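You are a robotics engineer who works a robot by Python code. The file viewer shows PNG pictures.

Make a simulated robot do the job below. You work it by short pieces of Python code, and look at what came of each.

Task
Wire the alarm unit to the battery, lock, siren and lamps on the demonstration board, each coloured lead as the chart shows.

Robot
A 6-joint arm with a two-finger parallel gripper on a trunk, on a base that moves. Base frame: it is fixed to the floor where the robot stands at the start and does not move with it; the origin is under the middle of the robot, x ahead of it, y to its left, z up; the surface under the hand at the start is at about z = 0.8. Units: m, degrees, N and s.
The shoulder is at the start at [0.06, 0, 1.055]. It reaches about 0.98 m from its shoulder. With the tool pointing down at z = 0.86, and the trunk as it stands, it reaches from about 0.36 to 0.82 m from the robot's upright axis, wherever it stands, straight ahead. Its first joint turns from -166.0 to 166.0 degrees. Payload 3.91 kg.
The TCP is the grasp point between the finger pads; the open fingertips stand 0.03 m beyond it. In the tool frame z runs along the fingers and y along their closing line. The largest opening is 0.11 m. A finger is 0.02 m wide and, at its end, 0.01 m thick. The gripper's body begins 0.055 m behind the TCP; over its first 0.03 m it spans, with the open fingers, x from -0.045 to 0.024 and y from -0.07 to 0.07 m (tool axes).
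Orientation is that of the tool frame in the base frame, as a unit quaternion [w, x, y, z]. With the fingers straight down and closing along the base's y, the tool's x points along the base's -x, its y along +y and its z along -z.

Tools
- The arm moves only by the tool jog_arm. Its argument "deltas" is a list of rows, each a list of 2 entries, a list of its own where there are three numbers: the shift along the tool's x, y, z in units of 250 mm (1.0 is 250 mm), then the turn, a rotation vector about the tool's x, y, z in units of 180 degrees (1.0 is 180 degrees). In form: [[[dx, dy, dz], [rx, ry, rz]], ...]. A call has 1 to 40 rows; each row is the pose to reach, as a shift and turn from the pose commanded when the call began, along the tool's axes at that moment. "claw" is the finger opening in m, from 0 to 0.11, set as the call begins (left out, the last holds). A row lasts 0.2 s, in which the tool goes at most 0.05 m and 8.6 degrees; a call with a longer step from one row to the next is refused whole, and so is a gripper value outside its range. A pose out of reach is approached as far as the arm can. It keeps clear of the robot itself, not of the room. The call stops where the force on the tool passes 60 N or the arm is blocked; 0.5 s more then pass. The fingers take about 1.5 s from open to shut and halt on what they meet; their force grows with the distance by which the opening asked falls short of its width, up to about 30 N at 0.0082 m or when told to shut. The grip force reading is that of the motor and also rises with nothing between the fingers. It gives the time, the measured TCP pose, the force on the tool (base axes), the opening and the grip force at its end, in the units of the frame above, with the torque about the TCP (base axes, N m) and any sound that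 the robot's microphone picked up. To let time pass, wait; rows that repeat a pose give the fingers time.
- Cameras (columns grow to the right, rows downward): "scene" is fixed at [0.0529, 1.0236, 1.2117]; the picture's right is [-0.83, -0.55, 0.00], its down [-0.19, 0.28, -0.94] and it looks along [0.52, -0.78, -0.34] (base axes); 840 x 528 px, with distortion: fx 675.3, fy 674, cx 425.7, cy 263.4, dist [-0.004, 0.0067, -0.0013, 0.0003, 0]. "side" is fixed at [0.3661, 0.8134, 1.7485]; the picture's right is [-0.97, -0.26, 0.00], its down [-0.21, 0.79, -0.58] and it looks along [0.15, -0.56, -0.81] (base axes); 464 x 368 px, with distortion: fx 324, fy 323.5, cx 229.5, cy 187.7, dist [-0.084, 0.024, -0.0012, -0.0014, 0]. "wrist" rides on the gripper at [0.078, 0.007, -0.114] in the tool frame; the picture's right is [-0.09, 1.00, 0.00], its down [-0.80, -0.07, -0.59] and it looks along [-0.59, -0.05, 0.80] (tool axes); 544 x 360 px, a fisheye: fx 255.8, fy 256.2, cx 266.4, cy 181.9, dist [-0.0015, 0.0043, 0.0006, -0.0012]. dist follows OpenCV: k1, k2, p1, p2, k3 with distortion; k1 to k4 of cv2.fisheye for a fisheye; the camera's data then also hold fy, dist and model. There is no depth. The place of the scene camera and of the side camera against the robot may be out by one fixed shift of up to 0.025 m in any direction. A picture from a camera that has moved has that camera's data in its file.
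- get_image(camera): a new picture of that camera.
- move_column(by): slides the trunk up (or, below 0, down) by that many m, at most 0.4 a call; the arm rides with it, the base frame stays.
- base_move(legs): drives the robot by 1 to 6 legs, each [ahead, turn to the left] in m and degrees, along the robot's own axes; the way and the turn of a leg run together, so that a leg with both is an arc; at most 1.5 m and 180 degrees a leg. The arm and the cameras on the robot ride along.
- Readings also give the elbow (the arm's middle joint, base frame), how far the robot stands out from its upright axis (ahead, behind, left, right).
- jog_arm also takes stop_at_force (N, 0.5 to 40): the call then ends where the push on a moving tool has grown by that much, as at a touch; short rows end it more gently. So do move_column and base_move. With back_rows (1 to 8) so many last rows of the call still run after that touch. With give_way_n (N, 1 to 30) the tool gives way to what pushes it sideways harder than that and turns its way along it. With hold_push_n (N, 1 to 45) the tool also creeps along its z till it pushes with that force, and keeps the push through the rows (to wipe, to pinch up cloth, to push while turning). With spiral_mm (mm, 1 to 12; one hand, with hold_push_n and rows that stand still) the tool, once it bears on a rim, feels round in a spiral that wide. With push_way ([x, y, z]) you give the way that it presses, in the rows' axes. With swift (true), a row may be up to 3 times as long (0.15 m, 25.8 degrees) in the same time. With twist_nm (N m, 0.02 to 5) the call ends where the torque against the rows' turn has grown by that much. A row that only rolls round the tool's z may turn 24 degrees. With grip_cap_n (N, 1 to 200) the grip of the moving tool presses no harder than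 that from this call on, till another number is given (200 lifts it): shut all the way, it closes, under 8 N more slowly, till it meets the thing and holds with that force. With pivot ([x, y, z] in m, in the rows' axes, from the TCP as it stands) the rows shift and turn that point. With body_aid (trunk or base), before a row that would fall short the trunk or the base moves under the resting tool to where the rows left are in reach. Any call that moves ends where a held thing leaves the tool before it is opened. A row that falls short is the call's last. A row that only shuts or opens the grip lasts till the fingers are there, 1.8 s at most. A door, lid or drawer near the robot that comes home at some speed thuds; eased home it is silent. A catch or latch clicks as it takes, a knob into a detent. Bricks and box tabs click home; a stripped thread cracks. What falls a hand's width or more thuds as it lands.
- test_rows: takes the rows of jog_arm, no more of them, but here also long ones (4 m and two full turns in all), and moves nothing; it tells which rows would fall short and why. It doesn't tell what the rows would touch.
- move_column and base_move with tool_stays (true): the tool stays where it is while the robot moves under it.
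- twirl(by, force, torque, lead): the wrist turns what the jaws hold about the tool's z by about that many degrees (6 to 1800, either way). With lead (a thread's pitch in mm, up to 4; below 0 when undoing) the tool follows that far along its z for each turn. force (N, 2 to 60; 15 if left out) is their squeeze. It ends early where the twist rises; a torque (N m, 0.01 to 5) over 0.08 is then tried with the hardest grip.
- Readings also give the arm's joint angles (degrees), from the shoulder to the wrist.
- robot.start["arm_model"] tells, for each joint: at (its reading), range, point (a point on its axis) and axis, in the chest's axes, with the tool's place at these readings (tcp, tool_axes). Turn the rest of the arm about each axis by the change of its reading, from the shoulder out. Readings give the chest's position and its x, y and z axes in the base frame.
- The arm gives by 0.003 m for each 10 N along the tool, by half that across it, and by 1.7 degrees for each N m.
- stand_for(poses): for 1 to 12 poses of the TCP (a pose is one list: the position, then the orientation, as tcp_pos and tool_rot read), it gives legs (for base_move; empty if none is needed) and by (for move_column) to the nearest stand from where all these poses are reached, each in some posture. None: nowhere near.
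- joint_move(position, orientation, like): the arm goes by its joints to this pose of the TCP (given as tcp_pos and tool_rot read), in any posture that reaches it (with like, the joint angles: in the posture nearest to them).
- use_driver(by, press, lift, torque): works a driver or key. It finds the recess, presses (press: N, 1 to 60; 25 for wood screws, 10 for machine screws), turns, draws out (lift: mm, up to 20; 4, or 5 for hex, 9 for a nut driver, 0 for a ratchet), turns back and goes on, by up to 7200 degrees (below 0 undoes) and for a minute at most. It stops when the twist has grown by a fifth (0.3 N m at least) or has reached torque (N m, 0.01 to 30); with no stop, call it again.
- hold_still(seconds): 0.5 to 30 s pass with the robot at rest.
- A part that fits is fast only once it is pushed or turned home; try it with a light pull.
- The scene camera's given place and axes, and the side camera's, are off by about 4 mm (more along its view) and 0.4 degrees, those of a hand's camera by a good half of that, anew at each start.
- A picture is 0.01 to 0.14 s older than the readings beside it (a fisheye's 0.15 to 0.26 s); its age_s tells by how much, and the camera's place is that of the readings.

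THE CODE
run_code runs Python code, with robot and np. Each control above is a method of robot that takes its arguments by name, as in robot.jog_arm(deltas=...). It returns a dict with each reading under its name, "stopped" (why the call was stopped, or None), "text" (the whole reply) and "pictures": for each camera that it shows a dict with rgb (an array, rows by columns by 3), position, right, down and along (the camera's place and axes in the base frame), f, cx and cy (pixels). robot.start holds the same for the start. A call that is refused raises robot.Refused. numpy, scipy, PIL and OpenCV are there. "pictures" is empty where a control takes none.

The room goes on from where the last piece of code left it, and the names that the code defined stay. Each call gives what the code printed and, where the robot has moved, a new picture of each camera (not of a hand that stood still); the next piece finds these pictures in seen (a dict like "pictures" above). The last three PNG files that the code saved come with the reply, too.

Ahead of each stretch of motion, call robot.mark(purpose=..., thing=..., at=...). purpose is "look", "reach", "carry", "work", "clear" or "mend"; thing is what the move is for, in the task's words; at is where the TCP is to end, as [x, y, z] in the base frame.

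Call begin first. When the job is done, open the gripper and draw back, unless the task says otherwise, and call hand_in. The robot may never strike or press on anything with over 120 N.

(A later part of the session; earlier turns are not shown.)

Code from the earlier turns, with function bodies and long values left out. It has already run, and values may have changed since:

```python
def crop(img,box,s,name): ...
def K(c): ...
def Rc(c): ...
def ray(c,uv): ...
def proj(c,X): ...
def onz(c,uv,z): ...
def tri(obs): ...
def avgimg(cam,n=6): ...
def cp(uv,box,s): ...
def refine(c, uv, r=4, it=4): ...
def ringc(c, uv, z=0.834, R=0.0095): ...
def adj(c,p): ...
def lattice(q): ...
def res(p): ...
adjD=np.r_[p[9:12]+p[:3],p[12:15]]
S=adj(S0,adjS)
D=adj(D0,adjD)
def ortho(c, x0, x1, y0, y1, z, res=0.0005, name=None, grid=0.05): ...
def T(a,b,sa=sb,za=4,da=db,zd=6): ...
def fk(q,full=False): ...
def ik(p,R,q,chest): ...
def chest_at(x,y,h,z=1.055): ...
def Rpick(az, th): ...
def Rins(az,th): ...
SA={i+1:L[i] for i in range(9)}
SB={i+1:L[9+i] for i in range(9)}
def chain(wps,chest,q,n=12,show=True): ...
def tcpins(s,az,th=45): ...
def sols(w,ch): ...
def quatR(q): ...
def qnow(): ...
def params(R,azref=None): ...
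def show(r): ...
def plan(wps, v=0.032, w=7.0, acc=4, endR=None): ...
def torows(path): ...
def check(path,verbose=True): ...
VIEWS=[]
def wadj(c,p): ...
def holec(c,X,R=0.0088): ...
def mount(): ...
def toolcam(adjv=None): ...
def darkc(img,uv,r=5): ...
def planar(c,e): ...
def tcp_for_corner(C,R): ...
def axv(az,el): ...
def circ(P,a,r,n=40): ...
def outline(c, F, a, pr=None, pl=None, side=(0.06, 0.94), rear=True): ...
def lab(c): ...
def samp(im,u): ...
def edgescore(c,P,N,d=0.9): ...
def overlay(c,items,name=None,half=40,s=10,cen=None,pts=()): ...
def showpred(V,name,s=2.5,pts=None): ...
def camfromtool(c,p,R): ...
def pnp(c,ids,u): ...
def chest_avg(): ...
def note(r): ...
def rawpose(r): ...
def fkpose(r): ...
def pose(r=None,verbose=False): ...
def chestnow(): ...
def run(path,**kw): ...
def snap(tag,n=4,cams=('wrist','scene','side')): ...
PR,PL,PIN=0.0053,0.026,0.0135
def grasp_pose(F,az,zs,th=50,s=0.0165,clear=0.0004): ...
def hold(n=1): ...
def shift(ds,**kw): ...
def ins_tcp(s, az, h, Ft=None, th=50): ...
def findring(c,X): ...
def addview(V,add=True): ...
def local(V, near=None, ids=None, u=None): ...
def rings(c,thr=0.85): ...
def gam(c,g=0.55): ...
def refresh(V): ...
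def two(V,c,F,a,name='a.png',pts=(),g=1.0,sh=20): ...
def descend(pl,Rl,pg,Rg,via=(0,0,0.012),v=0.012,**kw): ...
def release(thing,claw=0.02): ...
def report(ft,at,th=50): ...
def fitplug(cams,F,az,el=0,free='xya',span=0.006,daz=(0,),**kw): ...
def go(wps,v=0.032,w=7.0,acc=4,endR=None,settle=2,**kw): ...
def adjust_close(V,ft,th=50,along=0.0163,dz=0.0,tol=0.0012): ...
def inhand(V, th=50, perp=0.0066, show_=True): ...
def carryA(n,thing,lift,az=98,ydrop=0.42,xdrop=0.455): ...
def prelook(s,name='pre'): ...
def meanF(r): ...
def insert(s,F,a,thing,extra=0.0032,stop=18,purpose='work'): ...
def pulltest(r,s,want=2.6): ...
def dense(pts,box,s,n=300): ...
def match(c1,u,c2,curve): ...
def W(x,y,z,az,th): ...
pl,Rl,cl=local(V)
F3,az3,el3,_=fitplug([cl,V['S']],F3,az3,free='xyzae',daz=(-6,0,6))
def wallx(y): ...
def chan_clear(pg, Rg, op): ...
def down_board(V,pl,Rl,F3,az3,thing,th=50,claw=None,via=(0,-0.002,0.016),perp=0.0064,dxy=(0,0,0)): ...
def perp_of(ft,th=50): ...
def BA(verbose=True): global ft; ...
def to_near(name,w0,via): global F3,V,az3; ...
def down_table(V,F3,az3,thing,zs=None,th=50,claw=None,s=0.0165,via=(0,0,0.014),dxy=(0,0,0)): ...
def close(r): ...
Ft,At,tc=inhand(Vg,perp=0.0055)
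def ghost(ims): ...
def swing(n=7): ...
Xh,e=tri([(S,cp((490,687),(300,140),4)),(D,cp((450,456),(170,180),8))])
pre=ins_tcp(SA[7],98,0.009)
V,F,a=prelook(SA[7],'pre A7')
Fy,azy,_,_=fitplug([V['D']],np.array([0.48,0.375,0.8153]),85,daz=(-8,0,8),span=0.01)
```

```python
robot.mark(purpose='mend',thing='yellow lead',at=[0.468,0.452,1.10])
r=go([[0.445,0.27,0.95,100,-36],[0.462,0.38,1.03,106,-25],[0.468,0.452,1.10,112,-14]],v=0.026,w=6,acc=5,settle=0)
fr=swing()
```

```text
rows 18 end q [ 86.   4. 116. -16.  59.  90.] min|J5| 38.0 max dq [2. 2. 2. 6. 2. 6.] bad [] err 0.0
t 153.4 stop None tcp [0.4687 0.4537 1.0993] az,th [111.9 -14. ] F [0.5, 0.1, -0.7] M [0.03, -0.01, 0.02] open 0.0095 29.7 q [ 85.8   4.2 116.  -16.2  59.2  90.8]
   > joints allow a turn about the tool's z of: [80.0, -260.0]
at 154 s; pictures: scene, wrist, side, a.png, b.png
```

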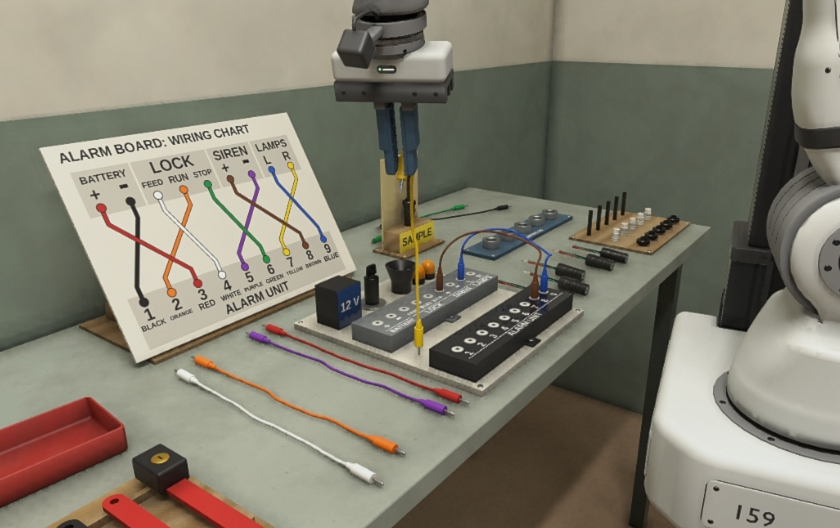

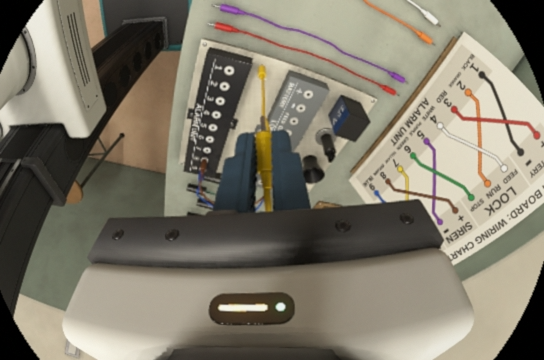

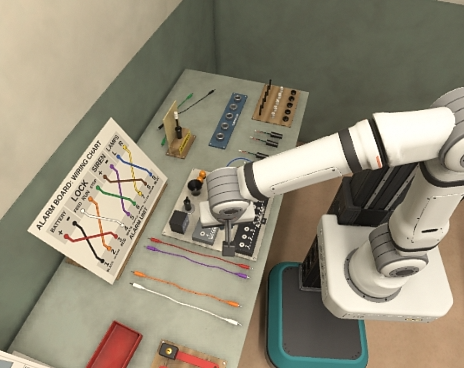

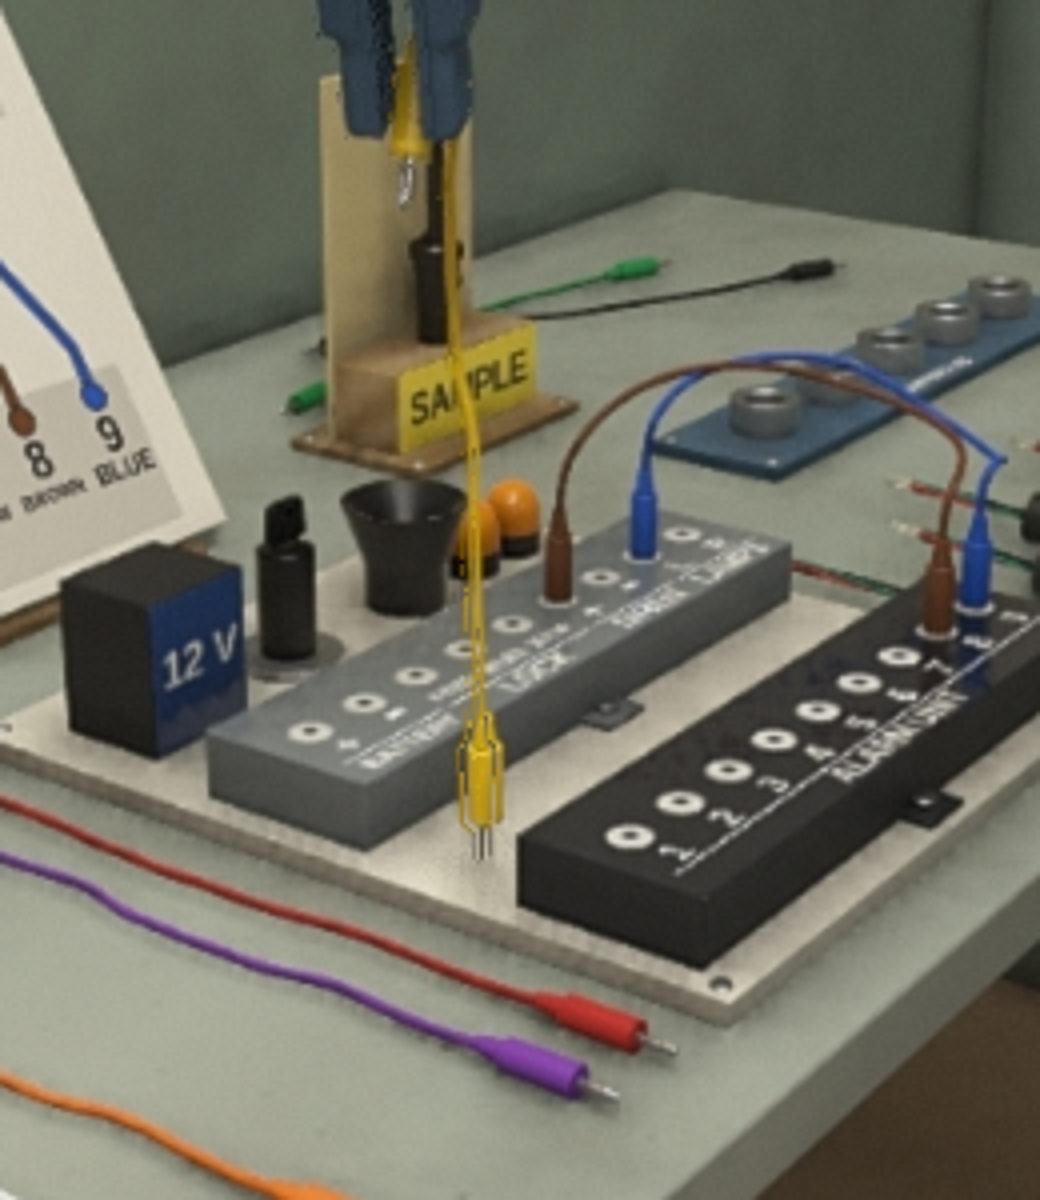

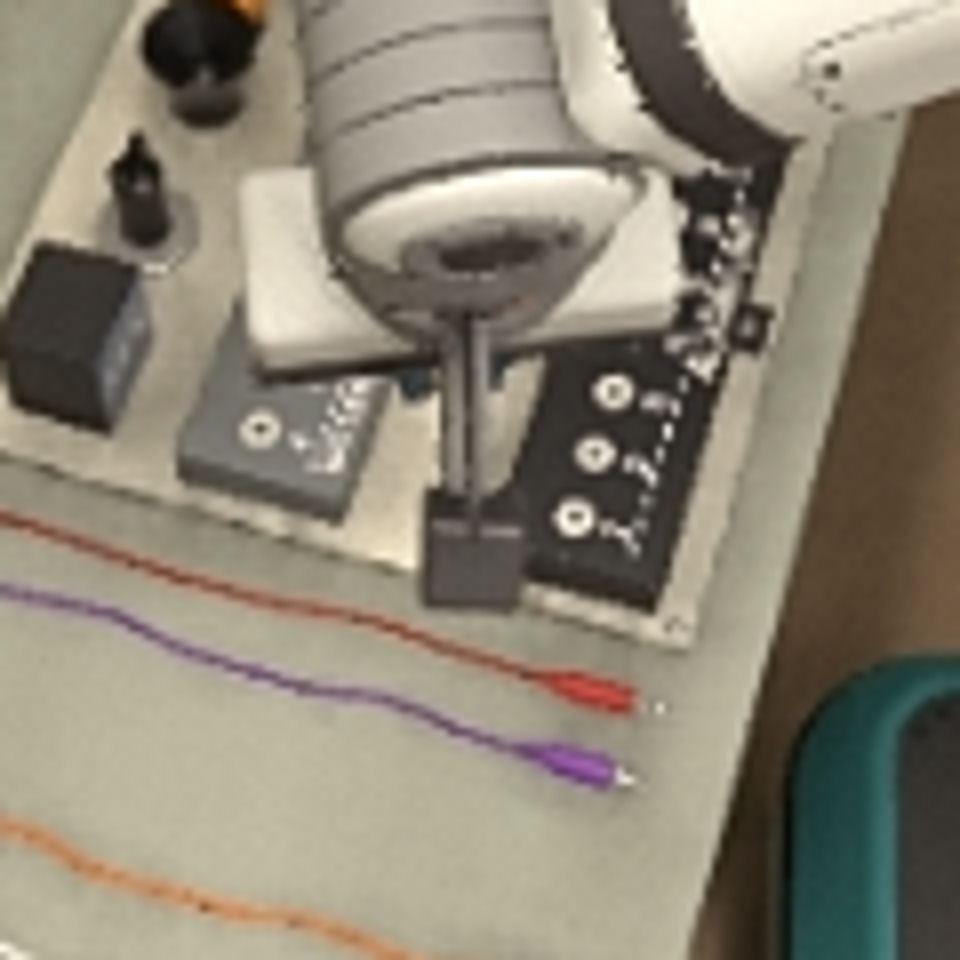

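```python
V=snap('hang',n=5);crop(V['wrist']['rgb'],(220,30,320,130),9,'a.png')
def hang(V,guess,span=0.012):
    best=max((fitplug([V['cw'],V['S']],np.array(guess)+[0,0,dz],0,-89.9,free='xyz',span=span) for dz in(-0.004,0,0.004)),key=lambda t:t[3])
    print('hanging face',best[0],'rel',best[0]-V['pose'][0]);two(V,V['cw'],best[0],np.array([0,0,-1.]),name='b.png');return best[0]
Xh,e=tri([(S,cp((482,826),(300,140),4)),(V['cw'],(262,68))]);print(Xh,e)
Xh=hang(V,Xh,0.006)
```

```text
pose spread mm [[-0.2, 0.3, -0.1], [-0.6, 0.5, -0.6], [0.9, -0.8, 0.7]]
[0.4875 0.3914 0.8333] [array([-0.2,  0. ]), array([-0.1,  0.1])]
hanging face [0.4885 0.3973 0.8362] rel [ 0.0198 -0.0564 -0.263 ]
at 154 s; pictures: a.png, b.png
```

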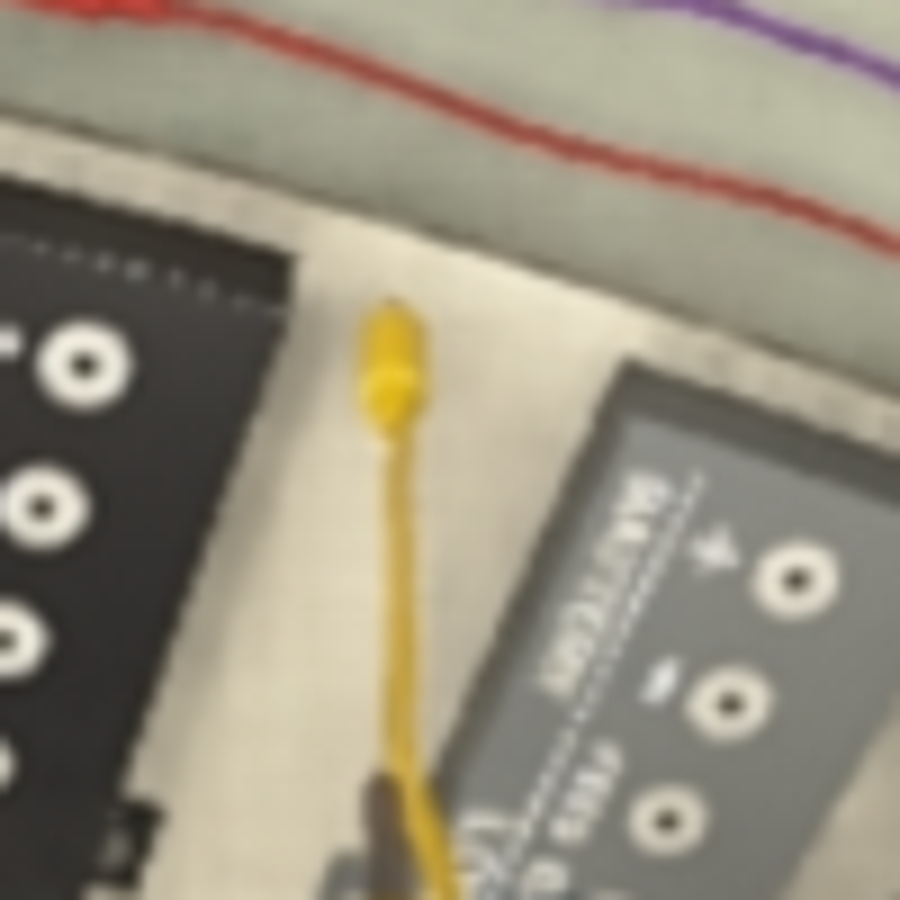

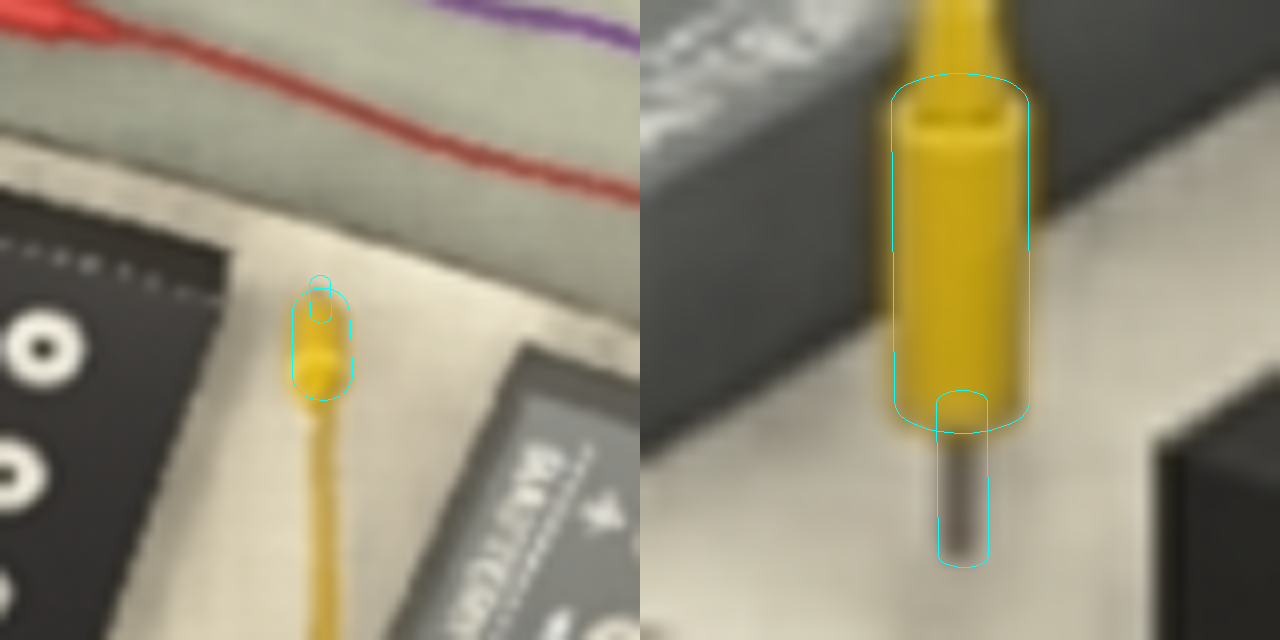

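```python
r=go([[0.491,0.445,1.098,112,-14],[0.492,0.442,1.078,112,-14],[0.488,0.395,1.025,108,-22],[0.47,0.315,0.975,104,-32]],v=0.018,w=6,acc=5,settle=0)
V=snap('laying',n=2)
crop(V['scene']['rgb'],(340,200,600,420),5,'a.png');crop(V['wrist']['rgb'],(140,0,440,220),4,'b.png')
```

```text
rows 17 end q [ 97.  16. 129. -52.  41. 121.] min|J5| 41.0 max dq [1. 1. 2. 4. 2. 4.] bad [] err 0.0
t 158.0 stop None tcp [0.4705 0.3134 0.9749] az,th [104.2 -32. ] F [-0.1, -0.4, 0.6] M [0.02, 0.02, 0.0] open 0.0095 30.0 q [ 97.3  15.6 129.5 -52.4  41.  121.2]
   > joints allow a turn about the tool's z of: [50.0, -290.0]
pose spread mm [[-0.1, 0.5, -0.8], [-0.4, 0.3, -0.5], [0.5, -0.8, 1.3]]
at 158 s; pictures: scene, wrist, side, a.png, b.png
```

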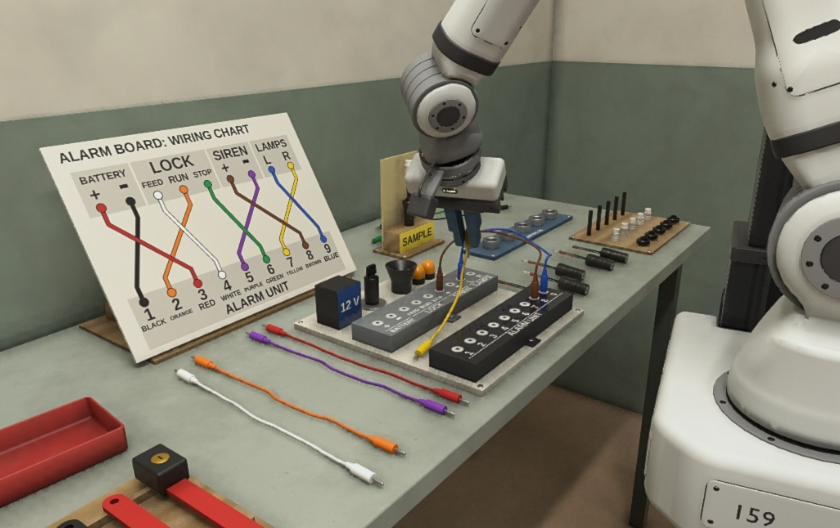

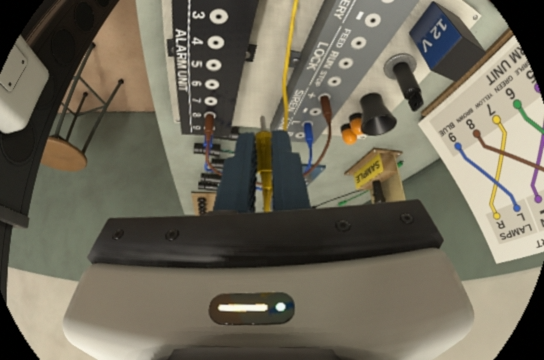

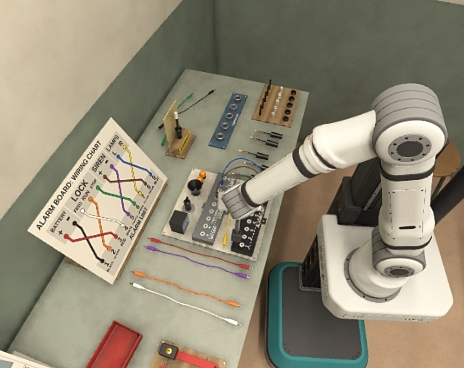

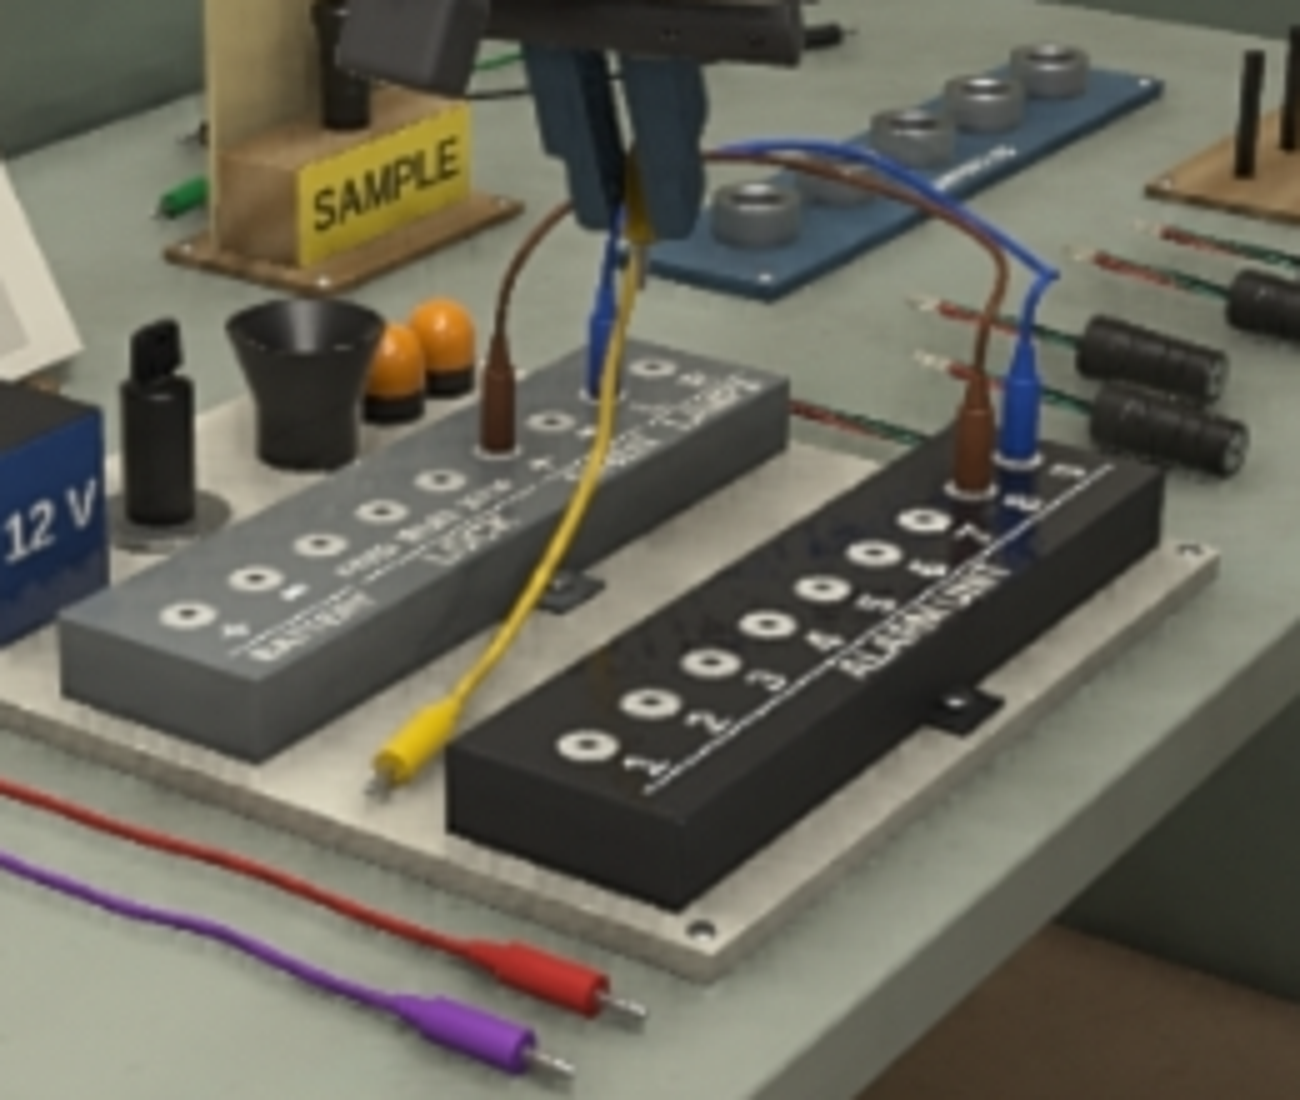

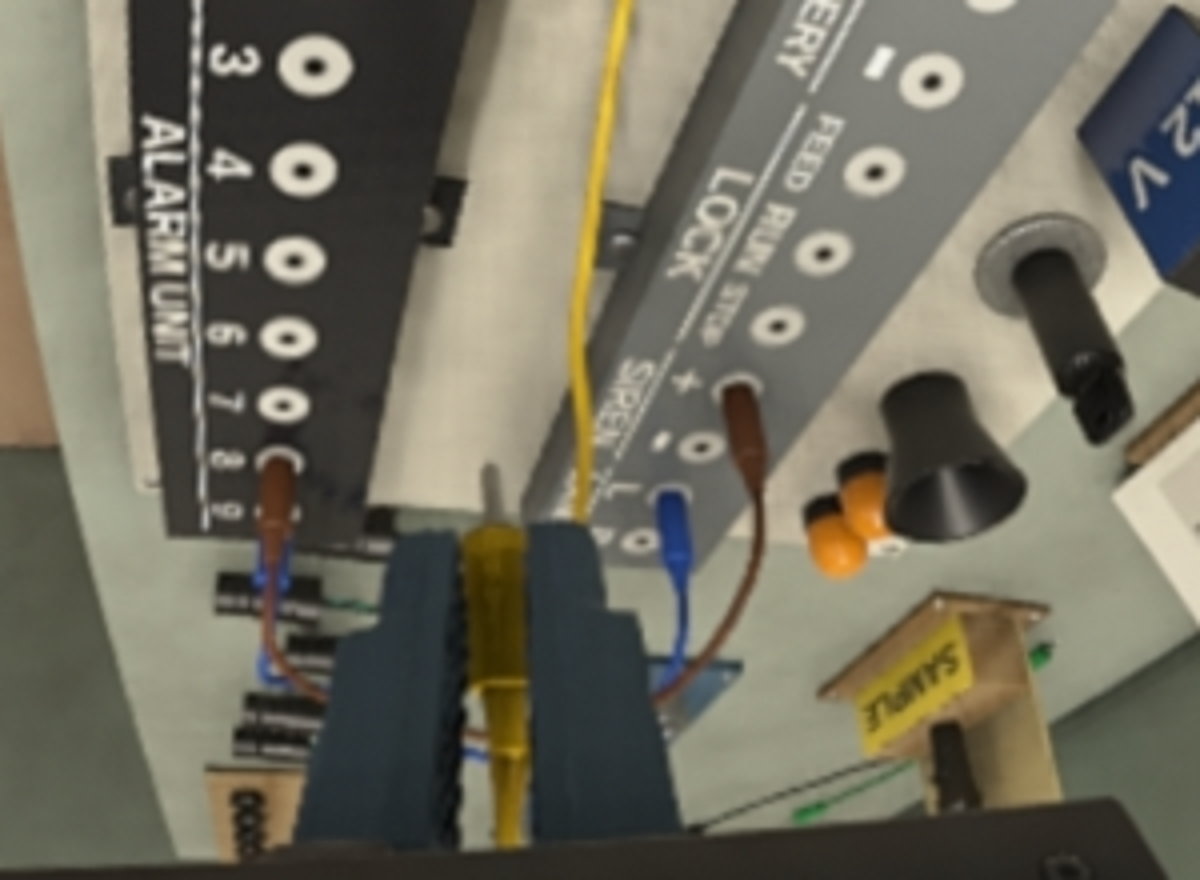

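```python
Fy,azy,ely,_=fitplug([V['S'],V['D']],onz(V['S'],cp((388,768),(340,200),5),0.816),88,-15,free='xyzae',span=0.003);print(Fy,azy,ely)
pre=ins_tcp(SA[7],98,0.009)
r=go([[0.465,0.245,0.92,100,-38],[0.448,0.226,0.898,98,-40],pre],v=0.018,w=6)
V,F,a=prelook(SA[7],'pre A7')
Fy,azy,ely,_=fitplug([V['D']],np.r_[Fy[:2],0.8153],85,0,daz=(-8,0,8),span=0.015);print(Fy,azy,wallx(Fy[1]))
ortho(V['D'],0.42,0.56,0.27,0.44,0.815,0.00025,'c.png',0.01);
```

```text
[0.4971 0.3798 0.8175] 100.17692999922119 1.9516502428968217
rows 14 end q [107.  27. 136. -85.  39. 154.] min|J5| 39.0 max dq [1. 2. 2. 4. 1. 4.] bad [] err 0.0
t 160.8 stop None tcp [0.4312 0.226  0.8918] az,th [ 97.8 -40.3] F [0.4, 0.0, -0.2] M [0.04, 0.0, 0.0] open 0.0095 29.8 q [106.9  27.5 136.3 -85.1  38.9 155. ]
   > mean force: [-0.15, 0.26, -0.38]
   > joints allow a turn about the tool's z of: [10.0, -320.0]
pose spread mm [[0.2, 1.1, -0.5], [0.1, 0.3, -0.6], [-0.3, -1.4, 1.1]]
local corr mm [ 0.4  -0.67 -0.15] deg [-0.01 -0.01 -0.02] n 7 res 0.1
socket-tip mm [-0.8 -0.4 -9.5] [ 0.0048 -0.0046 -1.    ]
[0.4958 0.3763 0.8153] 92.72047636623672 (np.float64(0.47110519865620804), np.float64(0.531105198656208))
at 161 s; pictures: scene, wrist, side, a.png, b.png, c.png
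```

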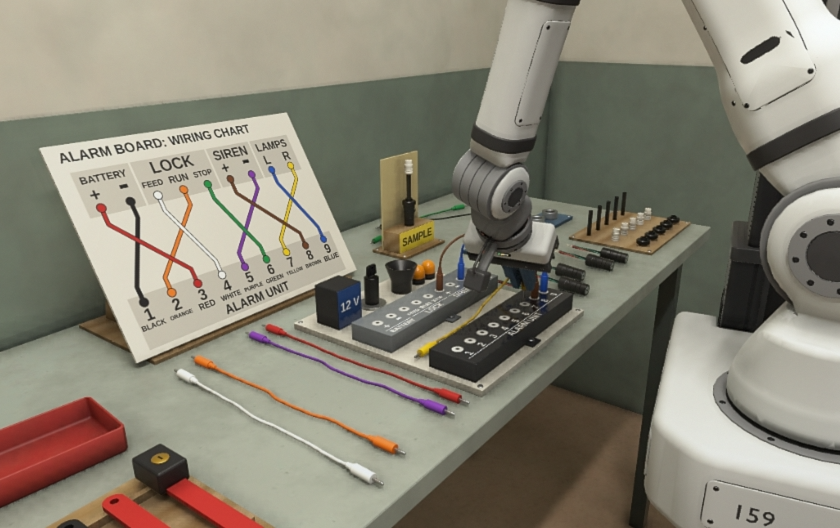

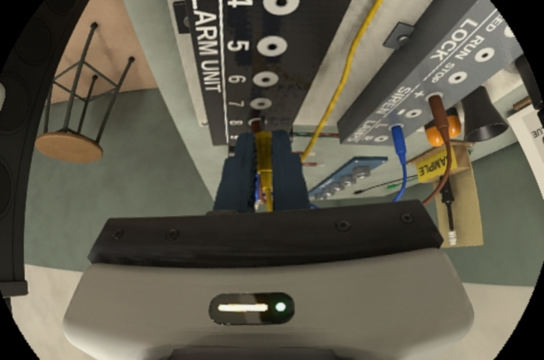

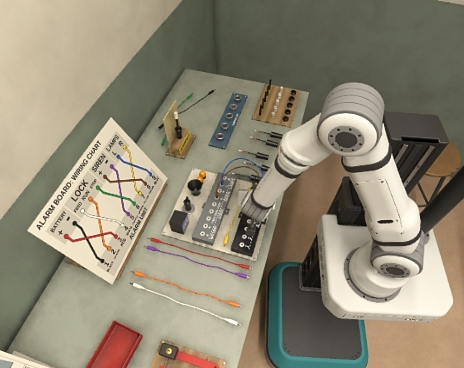

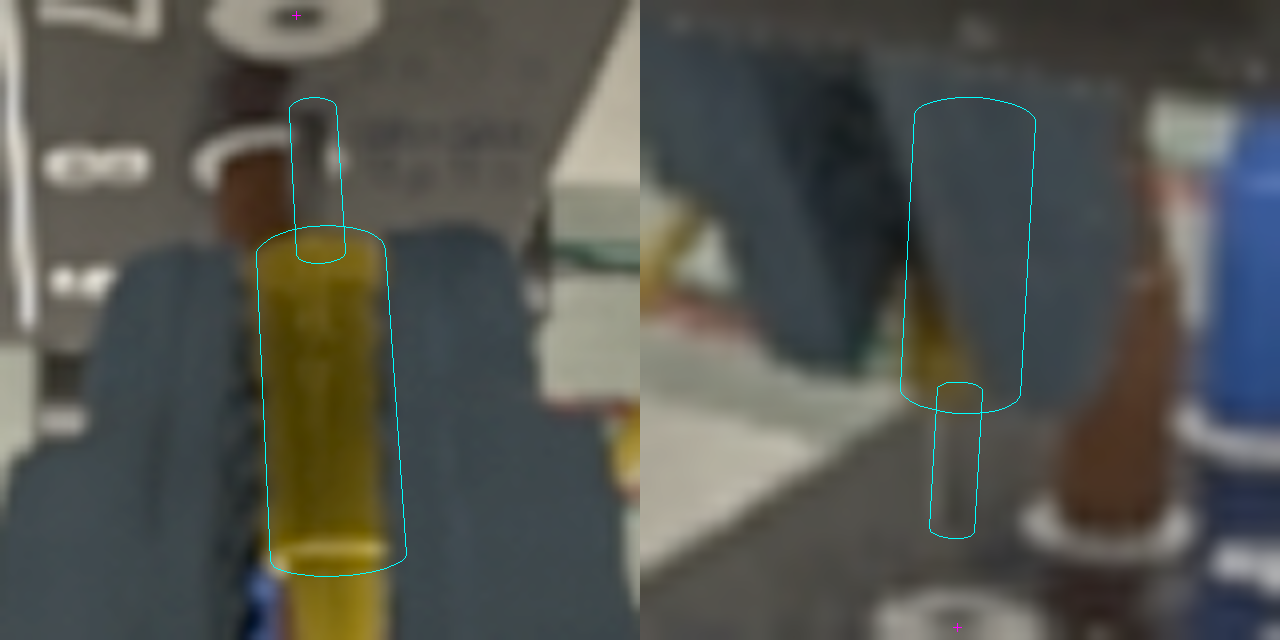

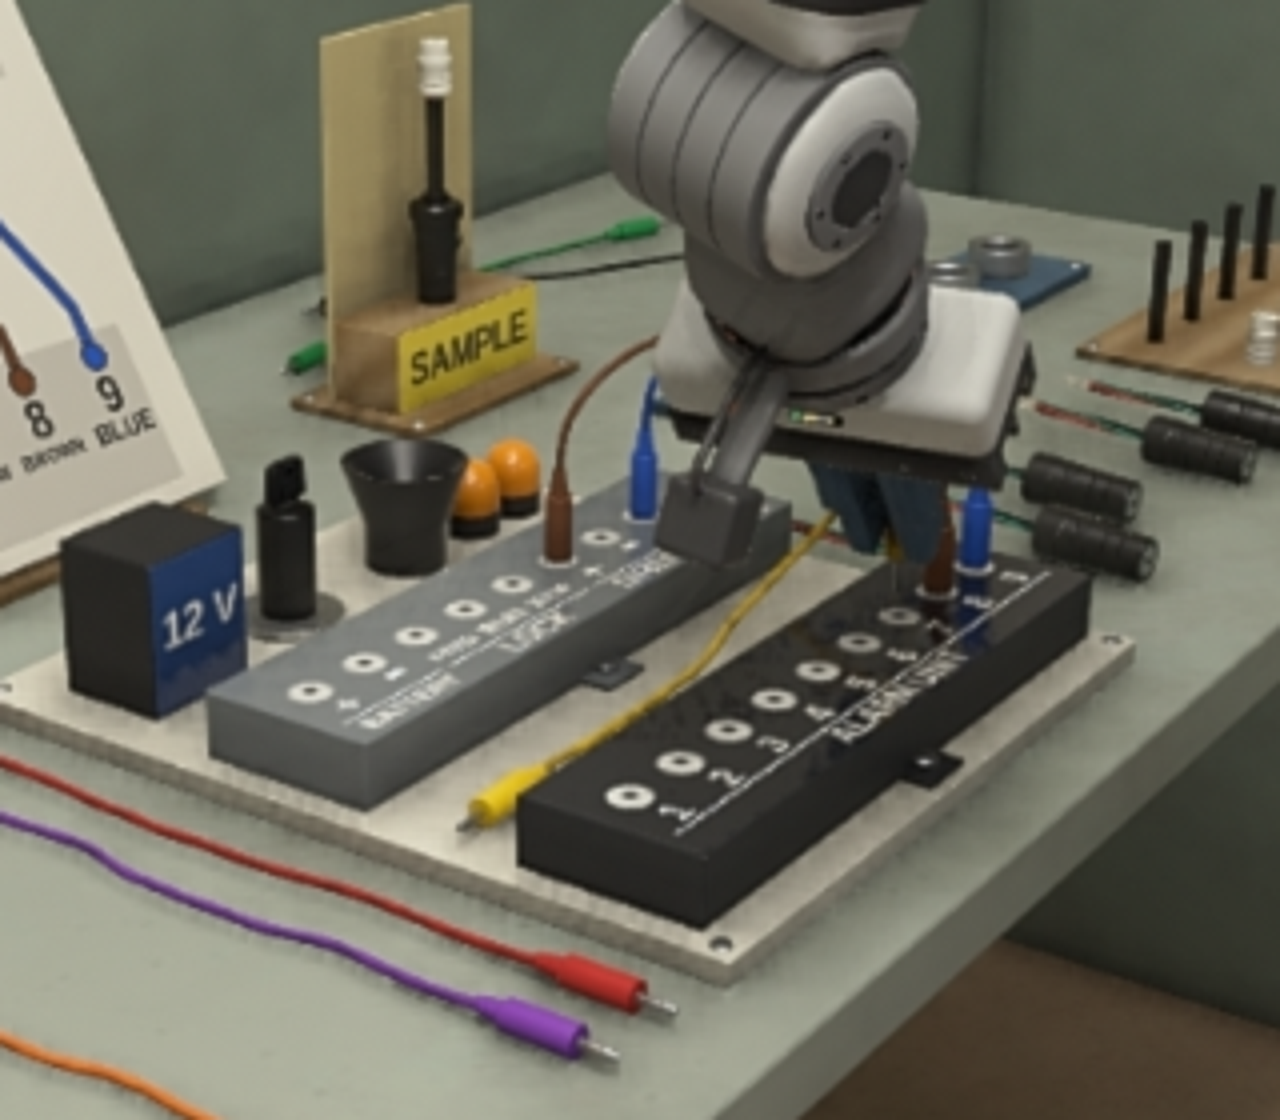

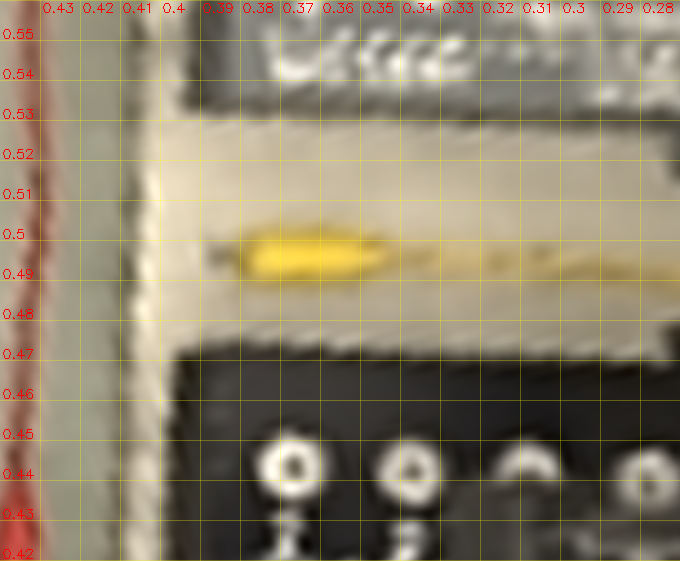

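```python
def seat(s,F,a,thing):
    r,V=insert(s,F,a,thing)
    assert 'snap' in r['text']
    r=pulltest(r,s)
    assert 'pop' not in r['text'] and -6<meanF(r)[2]<-1.0
def to_free(w0,Fy,azy,zs,thing,via,h=0.035):
    global V,pl,Rl,cl,F3,az3,el3
    pg,Rg=grasp_pose(Fy,azy,zs);a=axv(azy,0)
    robot.mark(purpose='reach',thing=thing,at=pg.tolist())
    r=go([w0]+via+[np.r_[pg-a*0.012+[0,0,h+0.04],azy,38],np.r_[pg-a*0.009+[0,0,h],azy,50]])
    V=snap('pre free')
    try: pl,Rl,cl=local(V)
    except Exception as e: pl,Rl=V['pose'];cl=V['cw']
    F3,az3,el3,_=fitplug([cl,V['S']],np.array(Fy),azy,free='xyzae',daz=(-8,0,8),span=0.008);print(F3,az3,el3)
    two(V,cl,F3,axv(az3,el3));crop(V['scene']['rgb'],(300,150,620,430),4,'b.png')
    pg,Rg=grasp_pose(F3,az3,F3[2]-PR);print('wall clearance',chan_clear(pg,Rg,0.017))
seat(SA[7],F,a,'yellow lead')
w0=release('yellow lead',claw=0.019)
to_free(w0,Fy,90,0.81,'yellow lead',[[0.46,0.325,0.965,93,-5]])
```

```text
t 163.2 stop None tcp [0.4304 0.2246 0.8685] az,th [ 97.9 -40.7] F [1.6, 1.4, 7.9] M [-0.12, -0.07, 0.04] open 0.0095 29.9 q [107.   31.4 136.4 -90.6  39.  161.8]
   > mean force: [1.21, 0.41, 7.84]
   > joints allow a turn about the tool's z of: [10.0, -330.0]
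   > heard: snap
pose spread mm [[-0.4, 0.9, 0.0], [-0.3, 0.5, -1.0], [0.6, -1.4, 1.0]]
local corr mm [ 0.67 -0.22 -0.17] deg [-0.04  0.04  0.  ] n 6 res 0.4
face-socket mm [ 0.3 -0.7 -0.1]
t 164.3 stop None tcp [0.4306 0.2242 0.8679] az,th [ 97.9 -39.9] F [2.4, 1.4, -5.1] M [0.21, -0.08, 0.09] open 0.0095 29.9 q [107.3  31.1 136.4 -90.1  38.2 160.8]
   > mean force: [2.37, 1.95, -5.38]
   > joints allow a turn about the tool's z of: [10.0, -330.0]
pose spread mm [[-0.5, 0.8, 0.9], [-0.9, 1.1, -0.3], [1.3, -1.9, -0.6]]
local corr mm [ 0.51 -0.27  0.27] deg [-0.05  0.01  0.01] n 6 res 0.39
face-socket mm [ 0.3 -0.7 -0.6]
t 165.7 stop None tcp [0.4301 0.2241 0.8676] az,th [ 97.9 -40.2] F [-0.6, -0.5, -0.9] M [0.0, -0.03, -0.04] open 0.019 0.1 q [107.2  31.2 136.3 -89.7  38.6 160.4]
   > joints allow a turn about the tool's z of: [10.0, -330.0]
rows 21 end q [127.  43. 112.  49.  64.  25.] min|J5| 36.0 max dq [ 3.  4.  2. 14.  4. 13.] bad [] err 0.0
t 170.0 stop None tcp [0.4963 0.3341 0.872 ] az,th [90. 50.] F [-0.2, -0.4, -0.3] M [0.01, 0.0, -0.01] open 0.019 0.1 q [127.   42.8 112.1  49.6  64.1  24.6]
   > mean force: [0.07, 0.0, 0.37]
   > joints allow a turn about the tool's z of: [140.0, -190.0]
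pose spread mm [[0.1, 0.3, 0.4], [-0.4, 1.1, -0.2], [0.3, -1.5, -0.2]]
local corr mm [0.12 0.66 0.13] deg [ 0.01 -0.    0.01] n 2 res 0.05
[0.4948 0.3794 0.8163] 92.39120517247812 -6.1700004245852025
wall clearance [17.6  5.5 16.6  6.5  9.6  3.5]
at 170 s; pictures: scene, wrist, side, a.png, b.png
```

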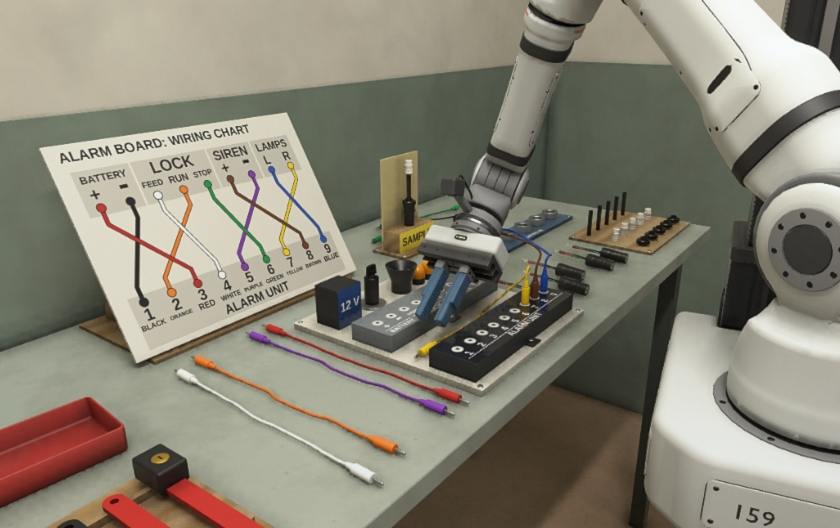

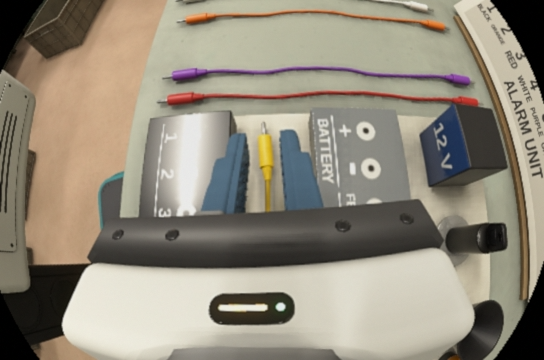

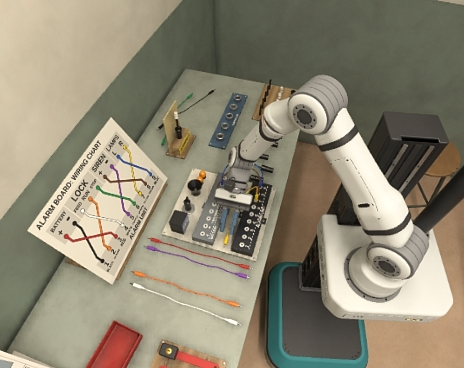

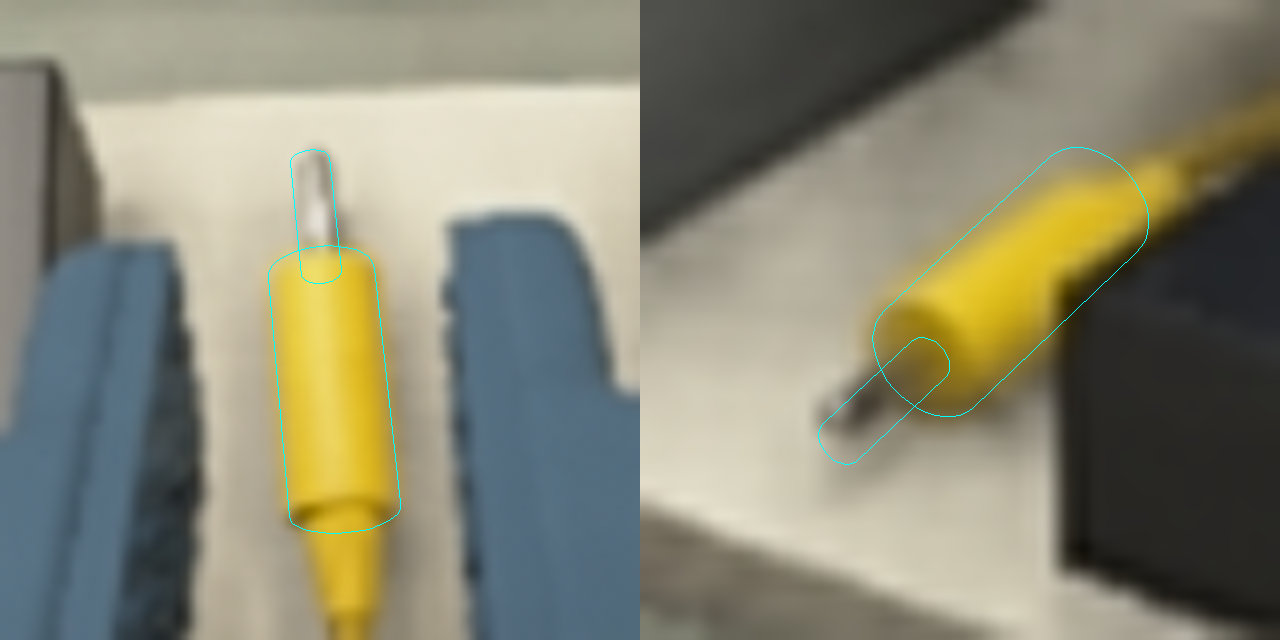

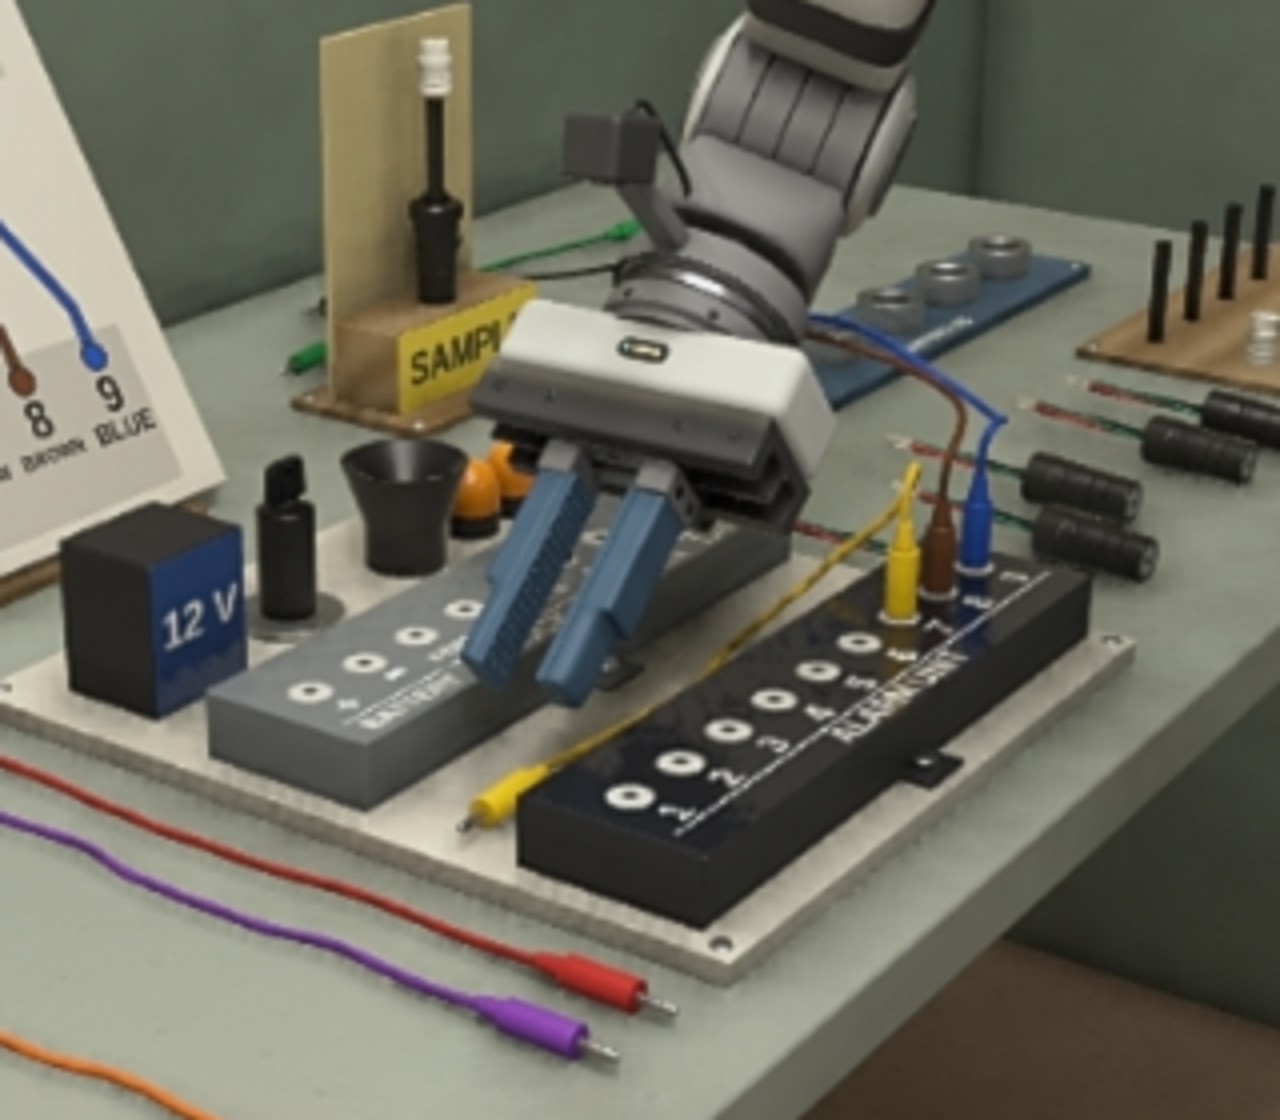

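```python
Vo=[v for v in VIEWS if v['tag']=='over brown cable'][0];refresh(Vo)
cb_=dense([(428,400),(435,350),(460,300),(500,268),(550,246),(650,233),(720,240),(790,268),(900,342),(965,390)],(390,190),6,150)
for q in [(1125,420),(1150,490),(1163,580),(1160,700),(1135,810),(1080,920)]:
    print(q,*match(Vo['cw'],cp(q,(140,20),5),Vo['S'],cb_))
print(SB[9],SB[8])
Vy=[v for v in VIEWS if v['tag']=='pre yellow'][0];refresh(Vy)
Vl=[v for v in VIEWS if v['tag']=='laying'][0];refresh(Vl)
cbr=dense([(558,480),(565,430),(590,385),(640,347),(700,326),(760,323),(850,343),(920,372),(960,400)],(300,150),4,150)
for q in [(758,490),(760,550),(745,610),(710,665),(670,700)]:
    print(q,*match(Vl['cw'],cp(q,(140,0),4),Vy['S'],cbr))
F3,az3,el3,_=fitplug([cl],np.r_[F3[:2],0.8155],91,0,span=0.002);print(F3,az3)
```

```text
(1125, 420) [0.562  0.1687 0.874 ] 0.14
(1150, 490) [0.5607 0.1681 0.8864] 0.08
(1163, 580) [0.5589 0.164  0.896 ] 0.04
(1160, 700) [0.5566 0.154  0.9028] 0.53
(1135, 810) [0.5536 0.1412 0.9059] 0.22
(1080, 920) [0.5472 0.1256 0.9079] 0.07
[0.5611 0.14   0.8366] [0.5624 0.1689 0.8366]
(758, 490) [0.551  0.247  0.8892] 0.13
(760, 550) [0.5558 0.2333 0.8979] 0.11
(745, 610) [0.5574 0.2154 0.9058] 0.04
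(710, 665) [0.5543 0.194  0.9123] 0.06
(670, 700) [0.5463 0.1805 0.9174] 0.29
[0.495  0.3801 0.8155] 91.30485081894238
at 170 s; pictures: none, as the robot has not moved
```

```python
def pulltest(r,s,want=2.6):
    f=meanF(r)[2];up=(f+want)*0.00037
    r=shift([[0,0,up*0.6]]+[[0,0,up]]*4)
    V=snap('pull',cams=('wrist',));pl,Rl,cl=local(V);F=pl+Rl@Ft
    print('face-socket mm',np.round((F-s)*1000,1));return r
V,ft,at,r=down_board(V,pl,Rl,F3,az3,'yellow lead',perp=0.0050,claw=0.017)
assert abs(meanF(r)[2])<8 and abs(ft[1])<0.003
Vg=close(r)
Ft,At,tc=inhand(Vg,perp=min(0.0056,perp_of(ft)))
pre=ins_tcp(SB[9],8,0.009);robot.mark(purpose='carry',thing='yellow lead',at=pre[:3].tolist())
p,R=pose()
r=go([np.r_[p+[0,-0.004,0.04],params(R)[0],48],[0.53,0.31,0.955,70,10],[0.59,0.24,0.99,40,-25],[0.615,0.165,0.972,16,-38],np.r_[pre[:3]+[0.022,0.003,0.02],9,-40],pre],v=0.022,w=6)
V,F,a=prelook(SB[9],'pre B9')
```

```text
t 171.8 stop None tcp [0.4953 0.3483 0.8385] az,th [91.1 50. ] F [0.2, 0.2, -0.4] M [0.02, 0.02, 0.0] open 0.0167 0.0 q [125.4  46.9 111.8  51.2  61.6  21.8]
   > mean force: [0.25, -0.13, 0.13]
   > joints allow a turn about the tool's z of: [150.0, -190.0]
pose spread mm [[0.3, 0.9, 0.0], [-0.3, 0.5, -0.8], [-0.0, -1.3, 0.7]]
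local corr mm [ 0.1  -0.17 -0.47] deg [-0.01  0.01 -0.01] n 2 res 0.08
in tool [0.0034 0.0004 0.0391] [ 0.6428 -0.0006  0.766 ] along 15.6 perp 4.4
t 172.6 stop None tcp [0.4956 0.3476 0.8382] az,th [91.2 50. ] F [-1.1, 0.1, 0.1] M [0.04, -0.04, -0.01] open 0.0097 29.8 q [125.4  46.9 111.8  51.1  61.7  21.9]
   > mean force: [0.07, -0.09, 0.18]
   > joints allow a turn about the tool's z of: [150.0, -190.0]
pose spread mm [[0.0, -0.4, 0.2], [-1.0, 1.3, -0.4], [1.0, -0.9, 0.2]]
in tool [ 0.0034 -0.0004  0.0391] [0.6428 0.     0.766 ] along 15.6 perp 4.4
rows 32 end q [120.  61.  62. -18.  93. 157.] min|J5| 43.0 max dq [ 2.  4.  6.  7.  5. 10.] bad [] err 0.0
t 179.1 stop None tcp [0.5828 0.142  0.8917] az,th [  8.2 -39.9] F [-0.3, -0.5, -0.1] M [-0.01, -0.01, 0.01] open 0.0097 30.0 q [120.2  60.5  62.5 -17.6  93.3 156.7]
   > mean force: [-0.01, -0.73, 0.17]
   > joints allow a turn about the tool's z of: [10.0, -330.0]
pose spread mm [[-0.1, 0.7, 0.0], [-0.3, 0.4, 0.2], [0.3, -1.0, -0.2]]
local corr mm [-0.07  0.33 -0.27] deg [ 0.03  0.02 -0.  ] n 4 res 0.05
socket-tip mm [ 0.7  0.4 -9.2] [ 0.0006  0.0015 -1.    ]
at 179 s; pictures: scene, wrist, side, c.png, a.png, b.png
```

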